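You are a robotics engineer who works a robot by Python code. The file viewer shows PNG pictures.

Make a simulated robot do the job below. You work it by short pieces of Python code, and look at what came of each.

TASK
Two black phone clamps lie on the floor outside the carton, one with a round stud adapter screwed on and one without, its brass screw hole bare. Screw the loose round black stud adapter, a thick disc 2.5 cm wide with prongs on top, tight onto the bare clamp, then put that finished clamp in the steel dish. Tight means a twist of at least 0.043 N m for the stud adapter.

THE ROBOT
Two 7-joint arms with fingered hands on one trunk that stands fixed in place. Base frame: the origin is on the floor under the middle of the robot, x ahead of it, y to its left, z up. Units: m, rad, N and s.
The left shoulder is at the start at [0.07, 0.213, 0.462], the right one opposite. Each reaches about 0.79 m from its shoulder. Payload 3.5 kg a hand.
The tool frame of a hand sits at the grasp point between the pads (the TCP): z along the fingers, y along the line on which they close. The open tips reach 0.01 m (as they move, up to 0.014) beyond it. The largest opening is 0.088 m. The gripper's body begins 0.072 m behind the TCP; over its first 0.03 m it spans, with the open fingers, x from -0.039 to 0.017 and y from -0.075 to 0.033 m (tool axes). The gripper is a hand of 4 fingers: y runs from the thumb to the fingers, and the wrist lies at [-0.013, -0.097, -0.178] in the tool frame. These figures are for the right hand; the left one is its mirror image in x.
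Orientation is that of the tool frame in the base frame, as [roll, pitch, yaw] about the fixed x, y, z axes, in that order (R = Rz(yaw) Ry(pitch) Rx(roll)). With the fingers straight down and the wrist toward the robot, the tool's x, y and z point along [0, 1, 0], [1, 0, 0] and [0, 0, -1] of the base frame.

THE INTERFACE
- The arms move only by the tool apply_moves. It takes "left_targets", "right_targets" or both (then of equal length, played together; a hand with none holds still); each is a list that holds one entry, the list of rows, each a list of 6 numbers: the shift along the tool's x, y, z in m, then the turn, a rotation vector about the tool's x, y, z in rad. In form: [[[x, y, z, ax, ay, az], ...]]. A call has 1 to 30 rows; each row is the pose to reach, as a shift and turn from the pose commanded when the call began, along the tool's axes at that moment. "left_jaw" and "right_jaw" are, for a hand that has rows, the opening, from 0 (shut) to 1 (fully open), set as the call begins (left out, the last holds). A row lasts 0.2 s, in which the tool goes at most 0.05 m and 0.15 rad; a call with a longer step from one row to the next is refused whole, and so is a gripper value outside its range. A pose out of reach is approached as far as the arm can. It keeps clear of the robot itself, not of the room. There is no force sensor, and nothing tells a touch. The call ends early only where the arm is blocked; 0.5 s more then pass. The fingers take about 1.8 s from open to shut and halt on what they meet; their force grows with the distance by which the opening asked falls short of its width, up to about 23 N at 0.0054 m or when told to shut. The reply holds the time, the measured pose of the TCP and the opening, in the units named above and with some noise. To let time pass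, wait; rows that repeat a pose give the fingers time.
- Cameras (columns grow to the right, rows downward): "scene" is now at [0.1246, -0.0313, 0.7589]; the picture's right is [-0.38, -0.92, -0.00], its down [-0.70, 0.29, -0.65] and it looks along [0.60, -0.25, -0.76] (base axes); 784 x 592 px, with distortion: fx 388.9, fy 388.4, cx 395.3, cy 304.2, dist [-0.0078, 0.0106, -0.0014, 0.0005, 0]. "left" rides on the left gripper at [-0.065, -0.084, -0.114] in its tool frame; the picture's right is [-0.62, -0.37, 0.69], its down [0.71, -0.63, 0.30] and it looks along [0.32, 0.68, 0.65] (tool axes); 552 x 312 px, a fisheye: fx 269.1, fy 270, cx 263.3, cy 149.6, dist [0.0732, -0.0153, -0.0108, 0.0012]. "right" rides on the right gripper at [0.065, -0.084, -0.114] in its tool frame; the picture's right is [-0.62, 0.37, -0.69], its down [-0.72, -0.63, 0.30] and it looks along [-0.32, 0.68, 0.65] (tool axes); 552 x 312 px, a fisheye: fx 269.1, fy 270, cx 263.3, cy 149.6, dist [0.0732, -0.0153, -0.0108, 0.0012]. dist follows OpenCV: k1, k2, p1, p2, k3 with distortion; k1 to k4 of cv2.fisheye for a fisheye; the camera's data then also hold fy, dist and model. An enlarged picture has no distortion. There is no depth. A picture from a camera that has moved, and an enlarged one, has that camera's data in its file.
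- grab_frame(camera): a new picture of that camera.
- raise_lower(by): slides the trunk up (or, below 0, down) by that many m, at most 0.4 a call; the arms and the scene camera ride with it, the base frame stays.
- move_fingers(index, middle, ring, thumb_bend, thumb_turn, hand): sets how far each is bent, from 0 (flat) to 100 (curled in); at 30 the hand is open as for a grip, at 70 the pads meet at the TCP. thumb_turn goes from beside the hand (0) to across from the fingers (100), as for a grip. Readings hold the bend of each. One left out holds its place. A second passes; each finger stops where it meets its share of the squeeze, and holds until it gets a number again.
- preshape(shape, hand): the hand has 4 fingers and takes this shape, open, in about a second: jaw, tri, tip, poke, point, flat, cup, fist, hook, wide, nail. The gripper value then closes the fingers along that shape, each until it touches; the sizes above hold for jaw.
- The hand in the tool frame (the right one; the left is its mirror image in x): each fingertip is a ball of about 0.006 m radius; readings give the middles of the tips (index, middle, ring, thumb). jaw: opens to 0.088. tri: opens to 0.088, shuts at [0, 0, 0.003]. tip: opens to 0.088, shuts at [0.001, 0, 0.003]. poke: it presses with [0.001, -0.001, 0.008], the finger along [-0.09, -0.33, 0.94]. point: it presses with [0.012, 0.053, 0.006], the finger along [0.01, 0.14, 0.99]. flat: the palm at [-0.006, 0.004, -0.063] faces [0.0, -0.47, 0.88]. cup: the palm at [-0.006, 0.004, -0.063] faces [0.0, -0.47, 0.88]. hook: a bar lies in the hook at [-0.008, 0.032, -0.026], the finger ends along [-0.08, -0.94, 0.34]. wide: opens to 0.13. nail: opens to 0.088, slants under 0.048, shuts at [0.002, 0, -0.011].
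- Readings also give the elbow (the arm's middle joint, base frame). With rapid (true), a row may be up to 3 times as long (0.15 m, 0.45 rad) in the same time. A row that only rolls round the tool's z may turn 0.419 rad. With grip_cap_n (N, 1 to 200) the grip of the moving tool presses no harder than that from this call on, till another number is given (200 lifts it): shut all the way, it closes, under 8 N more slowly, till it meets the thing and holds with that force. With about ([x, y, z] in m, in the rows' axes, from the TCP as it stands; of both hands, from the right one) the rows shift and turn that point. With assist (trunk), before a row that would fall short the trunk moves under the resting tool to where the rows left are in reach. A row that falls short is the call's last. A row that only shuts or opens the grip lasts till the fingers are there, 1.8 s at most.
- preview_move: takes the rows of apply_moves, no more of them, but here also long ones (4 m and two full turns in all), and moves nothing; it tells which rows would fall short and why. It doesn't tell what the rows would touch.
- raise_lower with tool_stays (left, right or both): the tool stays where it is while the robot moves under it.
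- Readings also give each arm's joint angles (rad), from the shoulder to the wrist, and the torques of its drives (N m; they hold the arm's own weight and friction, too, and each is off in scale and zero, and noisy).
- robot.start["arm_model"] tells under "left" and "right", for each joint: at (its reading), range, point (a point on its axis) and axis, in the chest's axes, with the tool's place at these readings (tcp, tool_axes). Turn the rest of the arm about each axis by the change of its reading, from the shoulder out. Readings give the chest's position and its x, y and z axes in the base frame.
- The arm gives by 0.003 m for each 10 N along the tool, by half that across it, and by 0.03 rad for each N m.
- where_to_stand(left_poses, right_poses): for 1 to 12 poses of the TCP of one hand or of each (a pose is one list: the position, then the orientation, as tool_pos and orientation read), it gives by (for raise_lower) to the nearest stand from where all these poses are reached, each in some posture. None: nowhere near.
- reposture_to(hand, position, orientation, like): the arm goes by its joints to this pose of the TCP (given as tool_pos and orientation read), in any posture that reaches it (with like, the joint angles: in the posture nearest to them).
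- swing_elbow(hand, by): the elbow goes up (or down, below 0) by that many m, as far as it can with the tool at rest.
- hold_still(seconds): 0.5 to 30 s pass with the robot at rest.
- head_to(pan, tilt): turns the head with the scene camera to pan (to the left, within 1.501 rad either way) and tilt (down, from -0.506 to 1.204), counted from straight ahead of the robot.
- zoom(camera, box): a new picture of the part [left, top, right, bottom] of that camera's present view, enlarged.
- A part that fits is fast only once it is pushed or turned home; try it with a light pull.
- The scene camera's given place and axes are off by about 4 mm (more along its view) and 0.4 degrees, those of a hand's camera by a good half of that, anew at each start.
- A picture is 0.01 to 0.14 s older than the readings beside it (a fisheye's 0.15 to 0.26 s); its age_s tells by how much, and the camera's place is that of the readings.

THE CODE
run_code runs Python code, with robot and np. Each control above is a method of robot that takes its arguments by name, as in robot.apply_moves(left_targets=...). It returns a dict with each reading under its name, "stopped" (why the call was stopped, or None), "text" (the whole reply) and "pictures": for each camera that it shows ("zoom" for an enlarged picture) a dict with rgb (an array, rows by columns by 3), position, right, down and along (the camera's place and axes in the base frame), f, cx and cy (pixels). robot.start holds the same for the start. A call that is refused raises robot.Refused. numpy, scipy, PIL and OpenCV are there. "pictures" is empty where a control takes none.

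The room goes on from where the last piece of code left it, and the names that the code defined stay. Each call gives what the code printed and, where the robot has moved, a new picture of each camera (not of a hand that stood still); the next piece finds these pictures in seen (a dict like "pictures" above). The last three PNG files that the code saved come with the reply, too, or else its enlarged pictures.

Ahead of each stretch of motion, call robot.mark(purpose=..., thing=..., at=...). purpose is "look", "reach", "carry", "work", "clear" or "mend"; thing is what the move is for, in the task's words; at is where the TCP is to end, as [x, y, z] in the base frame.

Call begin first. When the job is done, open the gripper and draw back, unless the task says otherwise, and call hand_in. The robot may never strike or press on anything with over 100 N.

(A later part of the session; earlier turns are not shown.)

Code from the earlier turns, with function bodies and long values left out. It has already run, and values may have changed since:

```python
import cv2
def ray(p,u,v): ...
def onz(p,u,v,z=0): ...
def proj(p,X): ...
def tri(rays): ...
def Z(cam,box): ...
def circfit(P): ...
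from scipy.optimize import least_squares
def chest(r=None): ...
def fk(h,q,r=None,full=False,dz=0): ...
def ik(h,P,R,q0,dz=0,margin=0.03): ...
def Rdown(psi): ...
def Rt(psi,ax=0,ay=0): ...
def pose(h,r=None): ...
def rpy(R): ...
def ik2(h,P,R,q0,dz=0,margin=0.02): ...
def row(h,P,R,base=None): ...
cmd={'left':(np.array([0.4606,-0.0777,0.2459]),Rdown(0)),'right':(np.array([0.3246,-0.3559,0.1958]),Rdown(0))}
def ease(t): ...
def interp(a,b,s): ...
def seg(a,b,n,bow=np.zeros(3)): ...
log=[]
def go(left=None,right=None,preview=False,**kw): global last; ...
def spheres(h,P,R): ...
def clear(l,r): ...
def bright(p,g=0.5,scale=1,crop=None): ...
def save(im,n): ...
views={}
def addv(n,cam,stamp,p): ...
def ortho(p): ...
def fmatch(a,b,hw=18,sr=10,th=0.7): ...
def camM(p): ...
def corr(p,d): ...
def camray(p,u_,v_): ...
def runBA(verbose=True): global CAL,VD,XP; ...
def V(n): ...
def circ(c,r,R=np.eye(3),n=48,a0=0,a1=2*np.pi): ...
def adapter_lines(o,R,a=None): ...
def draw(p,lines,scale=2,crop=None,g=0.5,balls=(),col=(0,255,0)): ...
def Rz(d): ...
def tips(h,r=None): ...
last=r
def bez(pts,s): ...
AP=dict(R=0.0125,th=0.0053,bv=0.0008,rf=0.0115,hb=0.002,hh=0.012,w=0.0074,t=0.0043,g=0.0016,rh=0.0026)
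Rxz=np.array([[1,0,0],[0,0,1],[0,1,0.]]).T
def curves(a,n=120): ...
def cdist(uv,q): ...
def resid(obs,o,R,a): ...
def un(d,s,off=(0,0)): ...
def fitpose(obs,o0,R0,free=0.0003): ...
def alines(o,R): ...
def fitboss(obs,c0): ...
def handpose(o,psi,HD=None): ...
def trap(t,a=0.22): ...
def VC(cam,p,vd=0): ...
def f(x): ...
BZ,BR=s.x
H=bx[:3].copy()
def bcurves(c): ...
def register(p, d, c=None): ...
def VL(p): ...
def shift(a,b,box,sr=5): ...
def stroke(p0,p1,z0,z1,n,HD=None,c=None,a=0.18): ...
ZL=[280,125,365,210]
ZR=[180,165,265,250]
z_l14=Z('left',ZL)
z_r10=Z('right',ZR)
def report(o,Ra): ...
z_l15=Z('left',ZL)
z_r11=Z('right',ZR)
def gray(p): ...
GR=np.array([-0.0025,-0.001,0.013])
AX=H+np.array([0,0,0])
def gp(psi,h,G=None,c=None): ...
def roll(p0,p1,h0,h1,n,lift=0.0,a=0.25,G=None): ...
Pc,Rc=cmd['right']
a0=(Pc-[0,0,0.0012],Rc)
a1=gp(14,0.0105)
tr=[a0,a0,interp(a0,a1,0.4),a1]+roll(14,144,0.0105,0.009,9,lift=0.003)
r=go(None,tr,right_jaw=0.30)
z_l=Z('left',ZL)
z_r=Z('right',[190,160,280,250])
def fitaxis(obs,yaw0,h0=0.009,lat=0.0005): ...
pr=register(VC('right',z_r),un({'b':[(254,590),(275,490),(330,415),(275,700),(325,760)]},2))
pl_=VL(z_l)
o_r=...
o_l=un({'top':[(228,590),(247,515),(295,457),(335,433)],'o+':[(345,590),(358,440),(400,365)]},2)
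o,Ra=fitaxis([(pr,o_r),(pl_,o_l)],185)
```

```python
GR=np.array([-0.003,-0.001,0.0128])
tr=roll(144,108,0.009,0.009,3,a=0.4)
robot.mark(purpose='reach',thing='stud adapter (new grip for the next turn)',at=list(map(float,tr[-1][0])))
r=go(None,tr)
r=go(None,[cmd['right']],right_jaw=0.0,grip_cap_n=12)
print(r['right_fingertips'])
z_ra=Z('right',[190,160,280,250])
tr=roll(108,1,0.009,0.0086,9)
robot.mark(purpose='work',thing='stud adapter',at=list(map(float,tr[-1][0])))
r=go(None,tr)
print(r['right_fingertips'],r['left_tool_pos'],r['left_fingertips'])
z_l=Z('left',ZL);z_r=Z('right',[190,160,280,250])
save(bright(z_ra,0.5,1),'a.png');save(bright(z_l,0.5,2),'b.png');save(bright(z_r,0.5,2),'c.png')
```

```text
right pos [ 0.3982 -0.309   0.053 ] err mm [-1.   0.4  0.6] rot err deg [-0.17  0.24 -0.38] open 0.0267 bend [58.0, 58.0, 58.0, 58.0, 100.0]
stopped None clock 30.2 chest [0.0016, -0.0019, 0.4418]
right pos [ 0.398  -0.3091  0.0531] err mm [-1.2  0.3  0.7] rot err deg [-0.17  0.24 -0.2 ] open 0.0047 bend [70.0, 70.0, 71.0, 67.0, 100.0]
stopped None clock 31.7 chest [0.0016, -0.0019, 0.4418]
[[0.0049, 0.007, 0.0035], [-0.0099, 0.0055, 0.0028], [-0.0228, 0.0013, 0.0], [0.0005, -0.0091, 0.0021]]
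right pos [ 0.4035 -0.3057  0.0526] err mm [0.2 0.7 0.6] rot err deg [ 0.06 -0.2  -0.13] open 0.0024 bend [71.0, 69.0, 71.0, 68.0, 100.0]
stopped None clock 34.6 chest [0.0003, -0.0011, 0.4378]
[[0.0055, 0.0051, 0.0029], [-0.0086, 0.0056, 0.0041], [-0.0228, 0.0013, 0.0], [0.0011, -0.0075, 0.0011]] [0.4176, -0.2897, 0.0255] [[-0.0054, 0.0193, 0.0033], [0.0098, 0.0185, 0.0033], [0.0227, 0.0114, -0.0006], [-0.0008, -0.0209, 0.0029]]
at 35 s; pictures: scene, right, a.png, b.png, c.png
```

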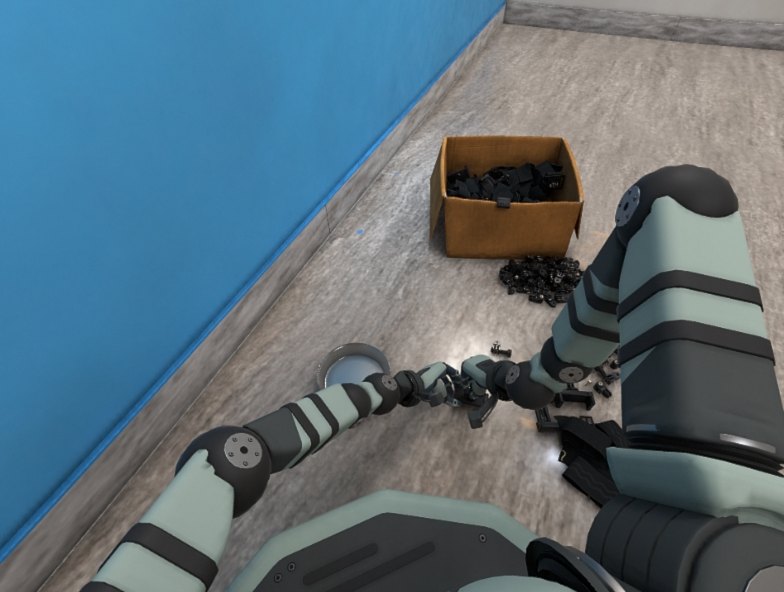

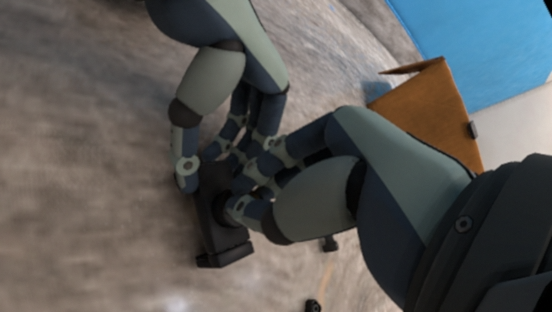

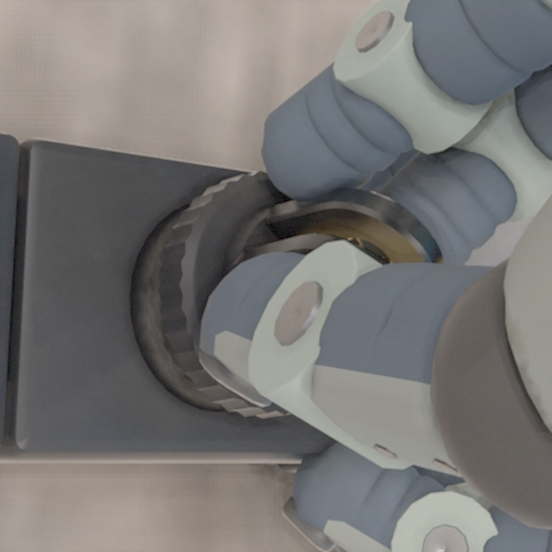

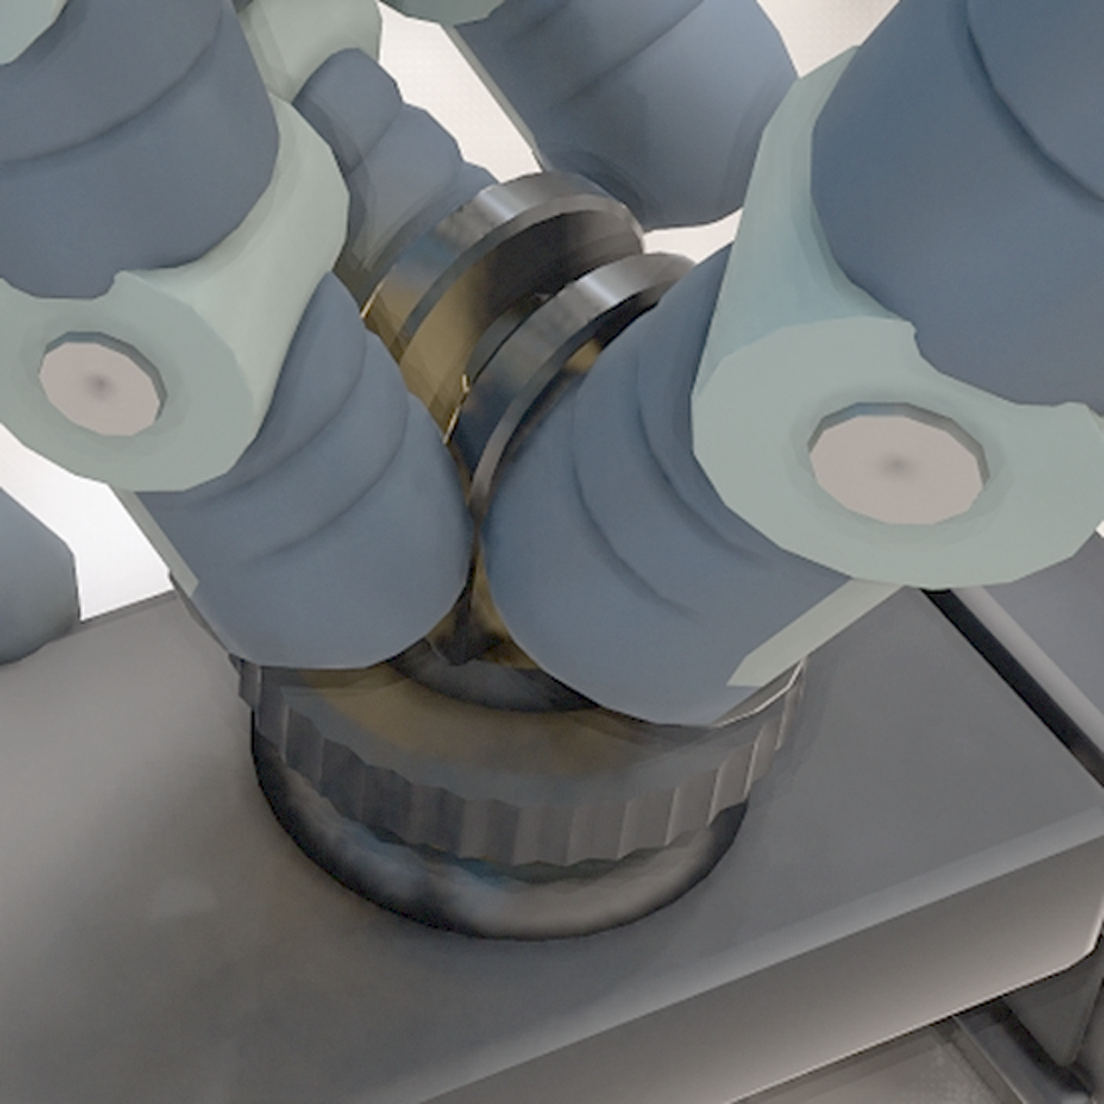

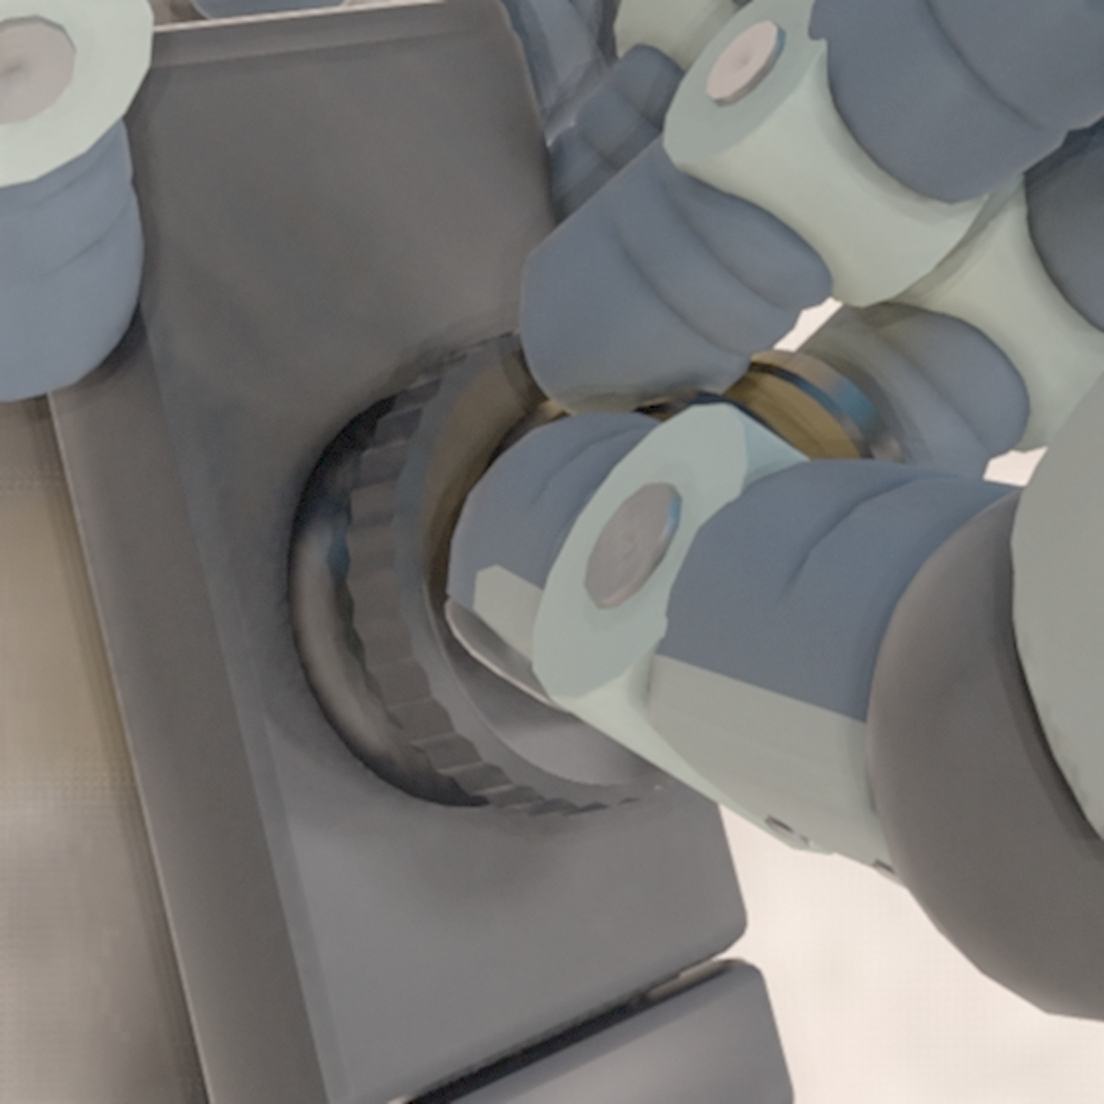

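```python
now=robot.grab_frame(camera='left')['pictures']['left'];b=gray(now);a=gray(views['left4'][2])
print('clamp',shift(a,b,(345,195,385,225),10),'floor',shift(a,b,(330,240,450,300)),'far',shift(a,b,(470,25,525,80)),'far left',shift(a,b,(90,5,200,50)))
def campose_cmd(p,h='right'):
    # the hand camera placed by the commanded pose instead of the noisy reading
    P,R=pose(h);Pc,Rc=cmd[h];q=VC(h,p)
    q['position']=q['position']+(Pc-P);return q
bl=un({'b':[(252,740),(290,835),(400,915),(530,941),(660,910),(735,835)]},2)
br=un({'b':[(288,590),(310,480),(380,402),(310,690),(380,775),(470,806)]},2)
def fitH(obs):
    def f(x):
        C=bcurves(x);return np.concatenate([cdist(proj(p,C[k]),np.array(q)) for p,d in obs for k in d for q in d[k]])
    s=least_squares(f,H,x_scale=0.001);print('boss moved by mm',((s.x-H)*1000).round(2),np.sqrt(np.mean(s.fun**2)).round(2));return s.x
fitH([(VL(z_l),bl),(campose_cmd(z_r),br)]);fitH([(VL(z_l),bl),(VC('right',z_r),br)])
pl_=register(VL(z_l),bl);pr=register(VC('right',z_r),br)
o_l=un({'bot':[(240,700),(290,770),(365,825),(440,848),(515,863),(590,863),(665,845),(745,800),(785,745)],'top':[(290,710),(370,770),(450,795),(520,808),(595,808),(675,790),(750,742)],'o+':[(365,310),(420,245),(490,188),(550,171),(610,195)],'i+':[(400,340),(460,260),(540,205),(600,197),(640,240)],'i-':[(465,385),(520,320),(600,268),(660,252)],'o-':[(472,500),(505,410),(570,335),(650,288)]},2)
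o_r=un({'bot':[(348,500),(346,580),(365,680),(405,745),(450,785),(500,808)],'top':[(395,515),(398,600),(415,660),(455,730),(490,765),(410,450),(600,806)],'o+':[(770,350),(840,378),(885,440)]},2)
o,Ra=fitaxis([(pl_,o_l),(pr,o_r)],60);report(o,Ra)
z_c=Z('left',[250,140,390,250])
save(np.hstack([draw(pr,alines(o,Ra)+list(bcurves(H).values()),1.4),draw(pl_,alines(o,Ra)+list(bcurves(H).values()),1.4)]),'a.png')
save(np.hstack([cv2.resize(bright(views['left4'][2],0.5,1,(240,130,400,260)),None,fx=4,fy=4,interpolation=cv2.INTER_CUBIC),cv2.resize(bright(now,0.5,1,(240,130,400,260)),None,fx=4,fy=4,interpolation=cv2.INTER_CUBIC)]),'b.png')
```

```text
clamp [ 0.86 -1.24  0.99] floor [-0.53 -0.17  0.89] far [-0.18  0.04  1.  ] far left [-0.23 -0.04  0.95]
boss moved by mm [ 0.21 -2.43 -1.28] 1.13
boss moved by mm [-0.07 -1.4   0.22] 0.93
camera shift mm [ 0.12  1.09 -0.84] rms 0.35
camera shift mm [ 0.26  1.21 -0.42] rms 0.36
offset mm [ 0.34 -0.23  8.16] yaw 57.7 rms 4.39
disc top - hole [ 0.34 -0.23  8.16] axis [0. 0. 1.] yaw 57.7 at mouth [ 0.34 -0.23  0.  ]
in tool [-0.0032 -0.0007  0.0132] normal in tool [ 0.549  -0.8358  0.    ]
at 35 s; pictures: a.png, b.png
```

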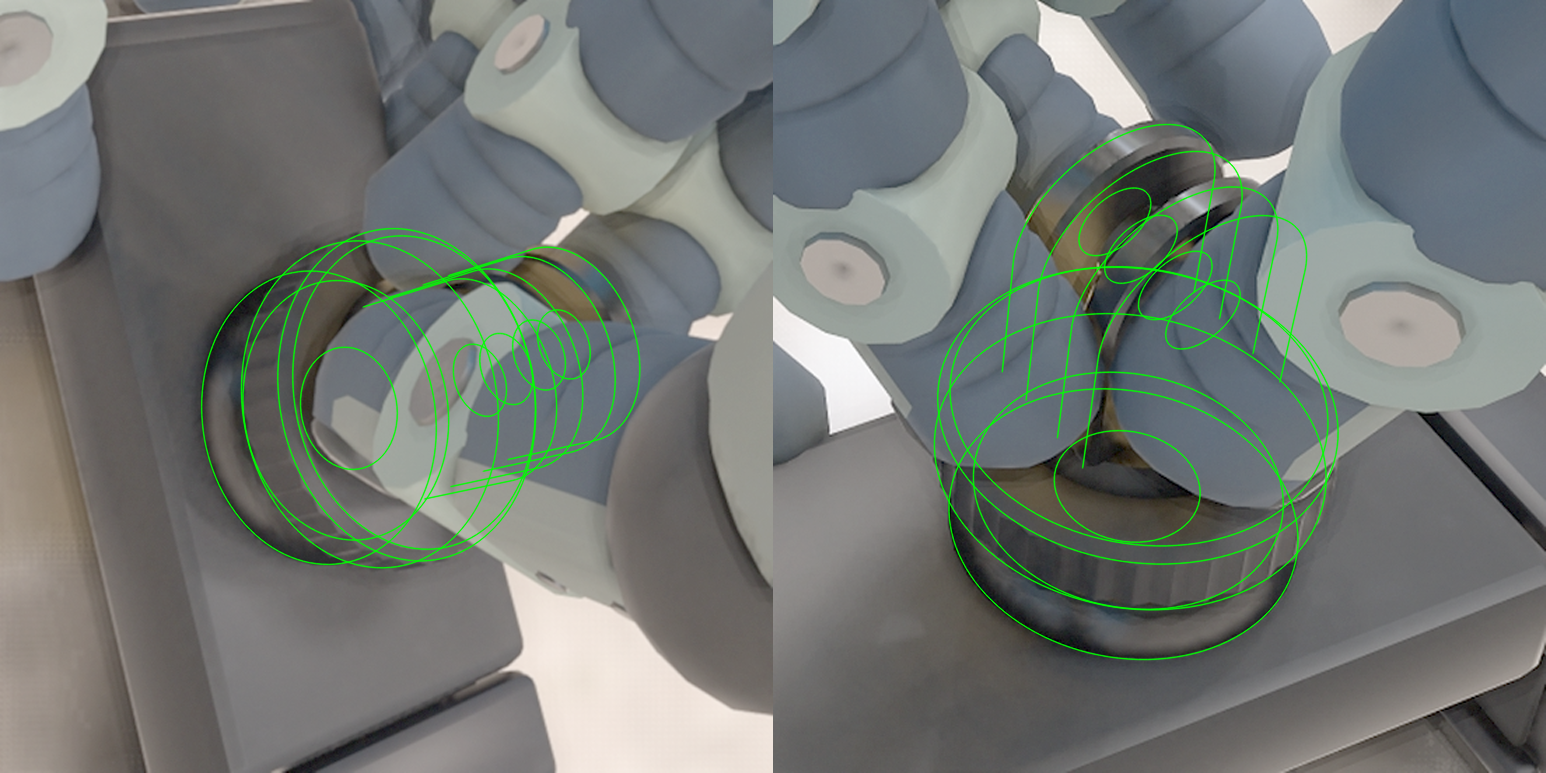

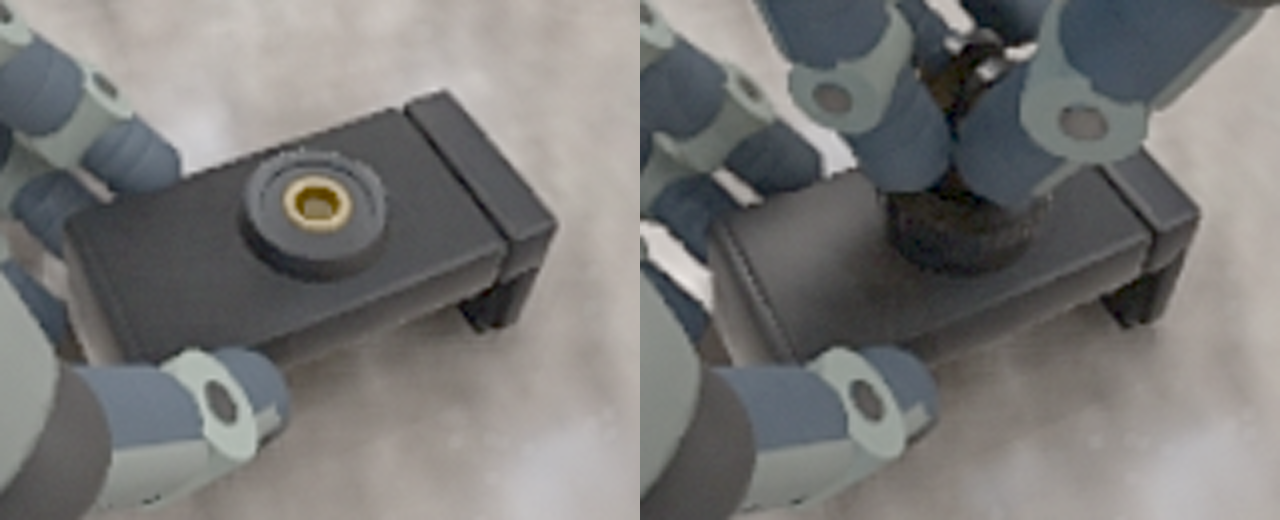

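```python
robot.mark(purpose='reach',thing='stud adapter (new grip for the next turn)',at=list(map(float,cmd['right'][0])))
r=go(None,[cmd['right']],right_jaw=0.30)
ZL=[280,125,365,210];ZR=[190,160,280,250]
z_l=Z('left',ZL);z_r=Z('right',ZR)
save(bright(z_l,0.5,2),'b.png');save(bright(z_r,0.5,2),'c.png')
```

```text
right pos [ 0.4036 -0.3065  0.0505] err mm [ 0.3 -0.1 -1.5] rot err deg [-0.29  0.2  -0.07] open 0.0268 bend [57.0, 57.0, 58.0, 57.0, 100.0]
stopped None clock 36.2 chest [0.0005, -0.0012, 0.4378]
at 36 s; pictures: scene, right, b.png, c.png
```

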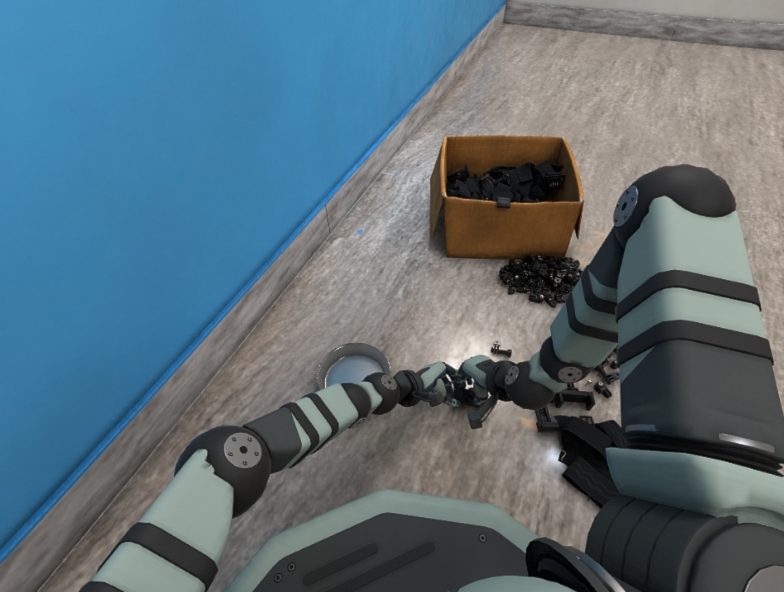

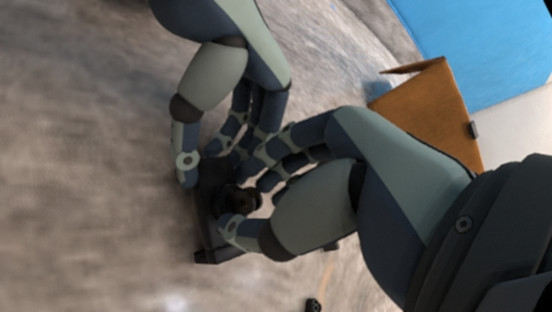

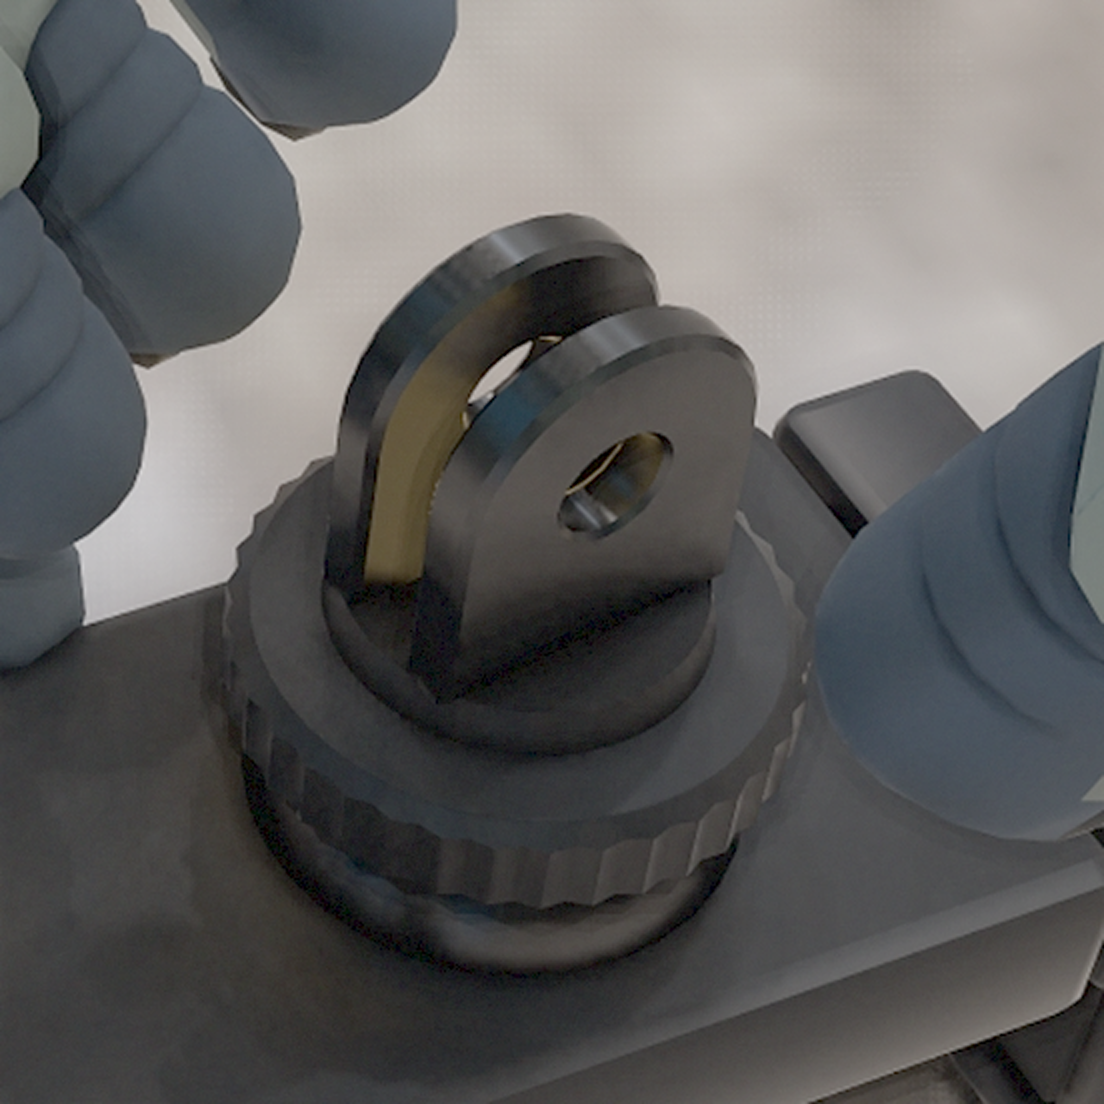

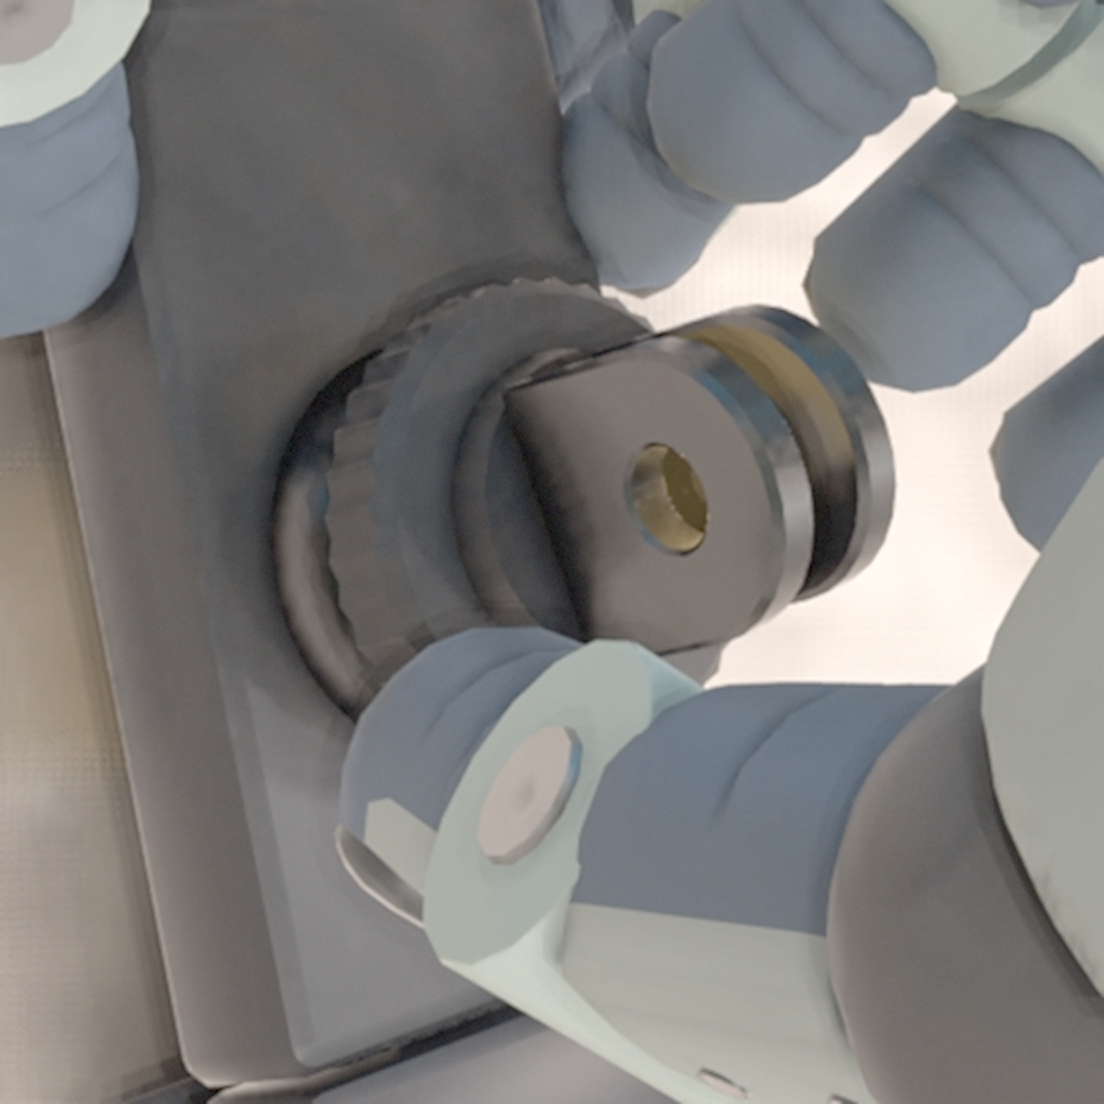

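```python
from scipy.ndimage import map_coordinates
from scipy.optimize import minimize
def grads(p,sg=1.2):
    g=cv2.GaussianBlur(np.sqrt(p['rgb'].astype(np.float32).mean(2)),(0,0),sg)
    return cv2.Sobel(g,cv2.CV_32F,1,0),cv2.Sobel(g,cv2.CV_32F,0,1)
def escore(p,Gr,lines,clip=3.0):
    v=[]
    for l in lines:
        uv=proj(p,l);t=np.gradient(uv,axis=0);t/=np.linalg.norm(t,axis=1,keepdims=True)+1e-9
        gx_=map_coordinates(Gr[0],uv[:,::-1].T,order=1);gy_=map_coordinates(Gr[1],uv[:,::-1].T,order=1)
        v.append(np.tanh(np.abs(gx_*t[:,1]-gy_*t[:,0])/clip))
    return np.concatenate(v).mean()
def prong_lines():
    L=[];a=AP
    for y in (a['t'],a['g'],-a['g'],-a['t']):
        zz=np.linspace(a['hb']+0.001,a['hh'],12)
        L.append(np.vstack([np.c_[0*zz+a['w'],0*zz+y,zz][:-1],circ([0,y,a['hh']],a['w'],Rxz,30,0,np.pi),np.c_[0*zz-a['w'],0*zz+y,zz[::-1]][1:]]))
    return L
def auto(p,guess=None,h0=0.008):
    Gr=grads(p);Gw=grads(p,2.5)
    az=np.arctan2(*(p['position']-H)[[1,0]])
    los=H-p['position'];los/=np.linalg.norm(los);e1=np.cross(los,[0,0,1.]);e1/=np.linalg.norm(e1);e2=np.cross(los,e1)
    def mk(x): q=dict(p);q['position']=p['position']+x[0]*e1+x[1]*e2;return q
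    ring=[circ(H+[0,0,BZ],BR,n=60,a0=az-1.25,a1=az+1.25)]
    gs=np.arange(-0.003,0.0031,0.0002)
    best=max(((escore(mk((a,b)),Gr,ring,2.0),a,b) for a in gs for b in gs))
    s=minimize(lambda x:-escore(mk(x*1e-3),Gr,ring,2.0),np.array(best[1:])*1e3,method='Nelder-Mead',options=dict(initial_simplex=np.array(best[1:])*1e3+np.array([[0,0],[0.1,0],[0,0.1]])))
    q=mk(s.x*1e-3)
    PLn=prong_lines()
    def sc(yaw,h,G,dx=0):
        o=H+[0,0,h]+dx*e1;R=Rz(yaw);return escore(q,G,[o+l@R.T for l in PLn]+[circ(o-[0,0,AP['th']],AP['R'],n=50,a0=az-1.2,a1=az+1.2),circ(o-[0,0,AP['bv']],AP['R'],n=70,a0=az-2,a1=az+2)],2.0)
    ys=np.arange(0,180,3.) if guess is None else np.arange(guess-30,guess+30,2.)
    best=max((sc(y,h,Gw),y,h) for y in ys for h in np.arange(0.0048,0.0096,0.0004))
    x0=np.array([best[1],best[2]*1e3,0])
    s2=minimize(lambda x:-sc(x[0],x[1]*1e-3,Gr,x[2]*1e-3),x0,method='Nelder-Mead',options=dict(initial_simplex=x0+np.array([[0,0,0],[2,0,0],[0,0.2,0],[0,0,0.2]])))
    yaw,h,dx=s2.x;print('boss shift mm',s.x.round(2),'yaw',round(yaw,1),'normal',round((yaw+90)%180,1),'height mm',round(h,2),'side',round(dx,2),'score',round(-s2.fun,2))
    return yaw,h*1e-3,draw(q,alines(H+[0,0,h*1e-3]+dx*1e-3*e1,Rz(yaw))+ring,1.4)
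yw,hh,im1=auto(VL(z_l));yw2,hh2,im2=auto(VC('right',z_r))
save(np.hstack([im1,im2]),'a.png')
```

```text
boss shift mm [0.2  0.01] yaw 60.2 normal 150.2 height mm 7.9 side 0.49 score 0.56
boss shift mm [1.63 1.22] yaw 62.1 normal 152.1 height mm 7.64 side 0.32 score 0.58
at 36 s; pictures: a.png
```

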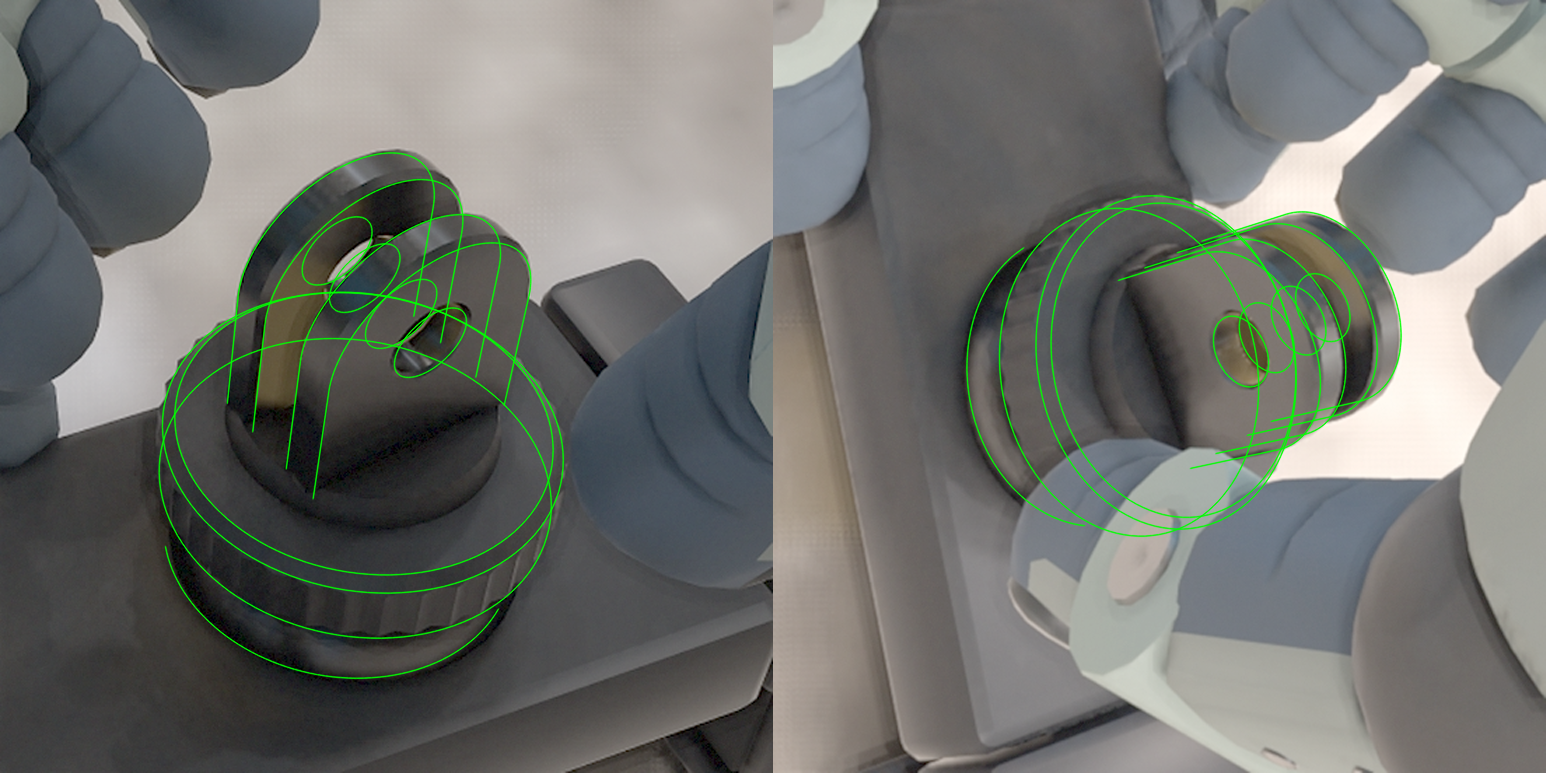

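```python
def cycle(psi0,psi1,h,dh,cap=12,n1=11,n2=12,psi_from=1,hfrom=None):
    hf=(cmd['right'][0]+cmd['right'][1]@GR-H)[2]
    tr=roll(psi_from,psi0,hf,h,n1,lift=0.003)
    robot.mark(purpose='reach',thing='stud adapter (new grip for the next turn)',at=list(map(float,tr[-1][0])))
    go(None,tr)
    r=go(None,[cmd['right']],right_jaw=0.0,grip_cap_n=cap);print(r['right_fingertips'])
    za_=Z('right',ZR)
    tr=roll(psi0,psi1,h,h-dh,n2)
    robot.mark(purpose='work',thing='stud adapter',at=list(map(float,tr[-1][0])))
    r=go(None,tr);print(r['right_fingertips'],r['left_tool_pos'],r['left_fingertips'],r['right_joint torques'])
    return za_
z_ra=cycle(170,1,0.0078,0.0011)
z_l=Z('left',ZL);z_r=Z('right',ZR)
yw,hh,im1=auto(VL(z_l))
save(np.hstack([bright(z_ra,0.5,1.4),bright(z_r,0.5,1.4)]),'a.png');save(np.hstack([bright(z_l,0.5,1.4),im1]),'b.png')
```

```text
right pos [ 0.3992 -0.3114  0.0498] err mm [-1.7  0.8 -1.4] rot err deg [-0.17  0.36  0.02] open 0.027 bend [57.0, 57.0, 58.0, 57.0, 100.0]
stopped None clock 38.9 chest [0.0007, -0.0011, 0.4378]
right pos [ 0.3993 -0.3118  0.0501] err mm [-1.6  0.4 -1.1] rot err deg [-0.11  0.35 -0.15] open 0.0011 bend [70.0, 68.0, 72.0, 68.0, 100.0]
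stopped None clock 40.6 chest [0.0006, -0.001, 0.4378]
[[0.0043, 0.0036, 0.0034], [-0.0089, 0.0081, 0.0047], [-0.023, 0.0006, 0.0012], [-0.0001, -0.0076, 0.0027]]
right pos [ 0.4016 -0.3064  0.0501] err mm [-1.7 -0.   0. ] rot err deg [-0.4  -0.33 -0.36] open 0.0014 bend [71.0, 66.0, 72.0, 69.0, 100.0]
stopped None clock 43.5 chest [0.0027, -0.0019, 0.436]
[[0.0051, 0.0028, 0.0029], [-0.0088, 0.0086, 0.0032], [-0.023, 0.0006, 0.0012], [-0.0003, -0.0067, 0.0021]] [0.4169, -0.2893, 0.0254] [[-0.0047, 0.0185, 0.0038], [0.0083, 0.0177, 0.0027], [0.0227, 0.0114, -0.0006], [-0.0025, -0.021, 0.0027]] [5.98, -2.33, 0.06, 0.12, 0.11, 0.14, -0.03]
boss shift mm [-0.11  2.47] yaw 91.5 normal 1.5 height mm 4.86 side 0.04 score 0.45
at 43 s; pictures: scene, right, a.png, b.png
```

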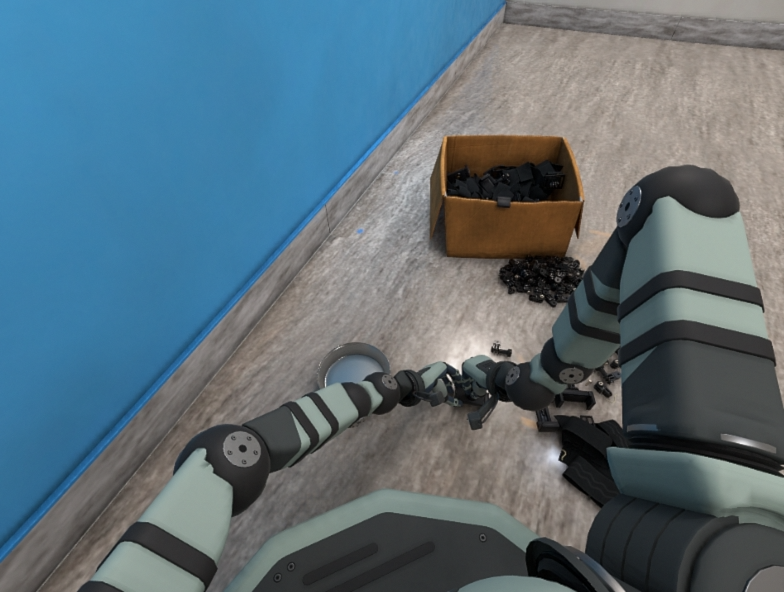

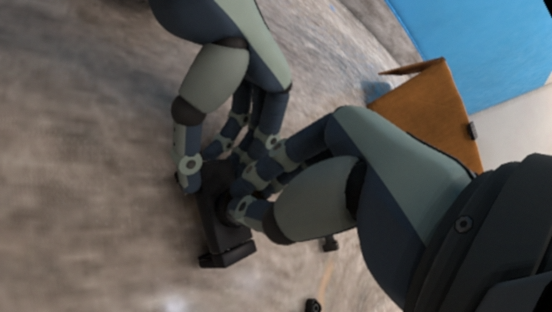

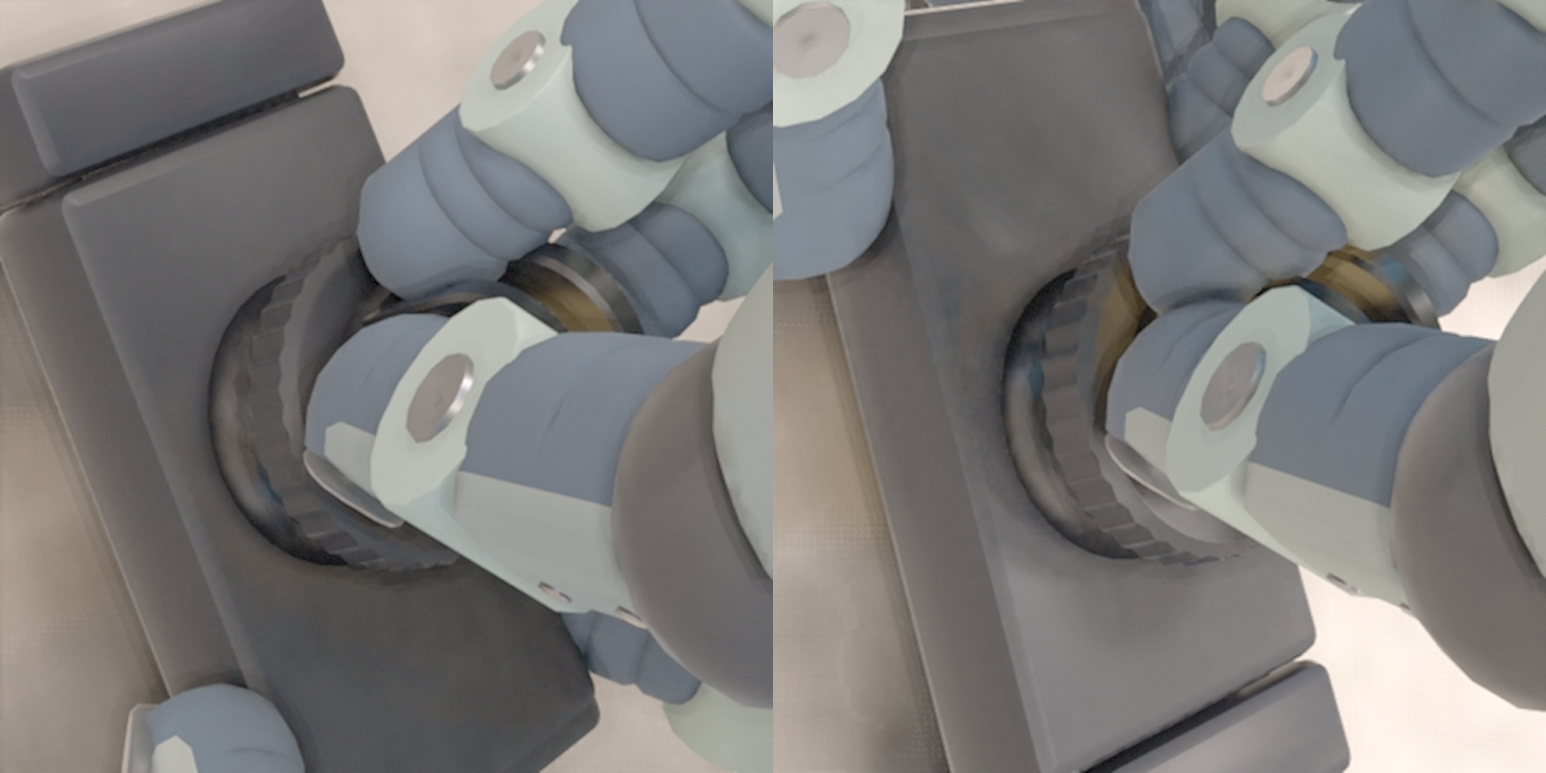

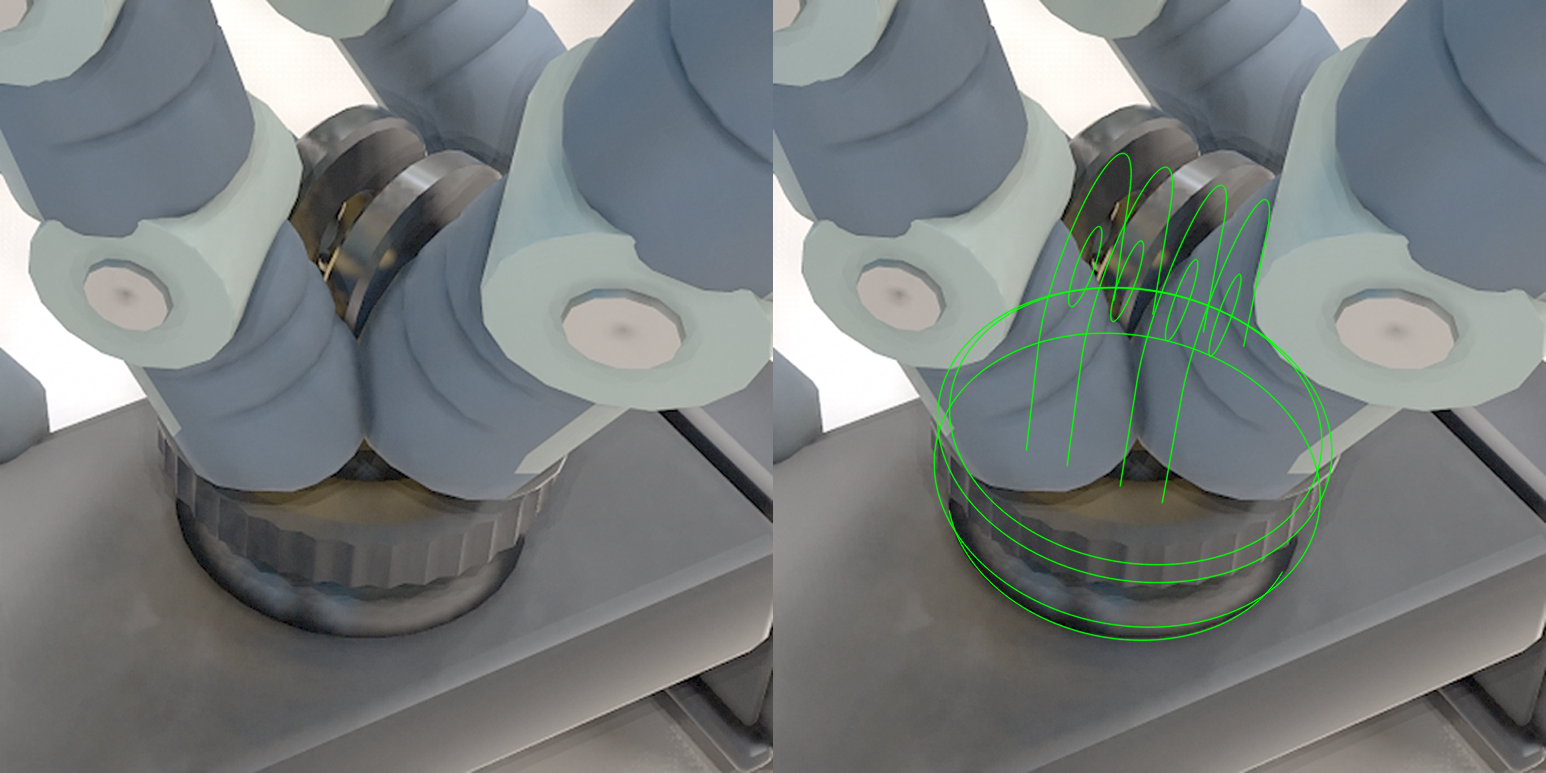

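```python
def release():
    global z_l,z_r,yw,hh
    robot.mark(purpose='reach',thing='stud adapter (new grip for the next turn)',at=list(map(float,cmd['right'][0])))
    r=go(None,[cmd['right']],right_jaw=0.30)
    z_l=Z('left',ZL);z_r=Z('right',ZR)
    yw,hh,im1=auto(VL(z_l));yw2,hh2,im2=auto(VC('right',z_r))
    save(np.hstack([bright(z_l,0.5,1.4),bright(z_r,0.5,1.4)]),'a.png');save(np.hstack([im1,im2]),'b.png')
release()
```

```text
right pos [ 0.4018 -0.3063  0.0493] err mm [-1.5  0.1 -0.8] rot err deg [-0.17 -0.09 -0.07] open 0.0281 bend [57.0, 58.0, 58.0, 56.0, 100.0]
stopped None clock 45.1 chest [0.0029, -0.0019, 0.436]
boss shift mm [0.22 0.58] yaw 65.9 normal 155.9 height mm 7.18 side 0.4 score 0.56
boss shift mm [1.33 0.77] yaw 69.0 normal 159.0 height mm 7.65 side 0.2 score 0.58
at 45 s; pictures: scene, right, a.png, b.png
```

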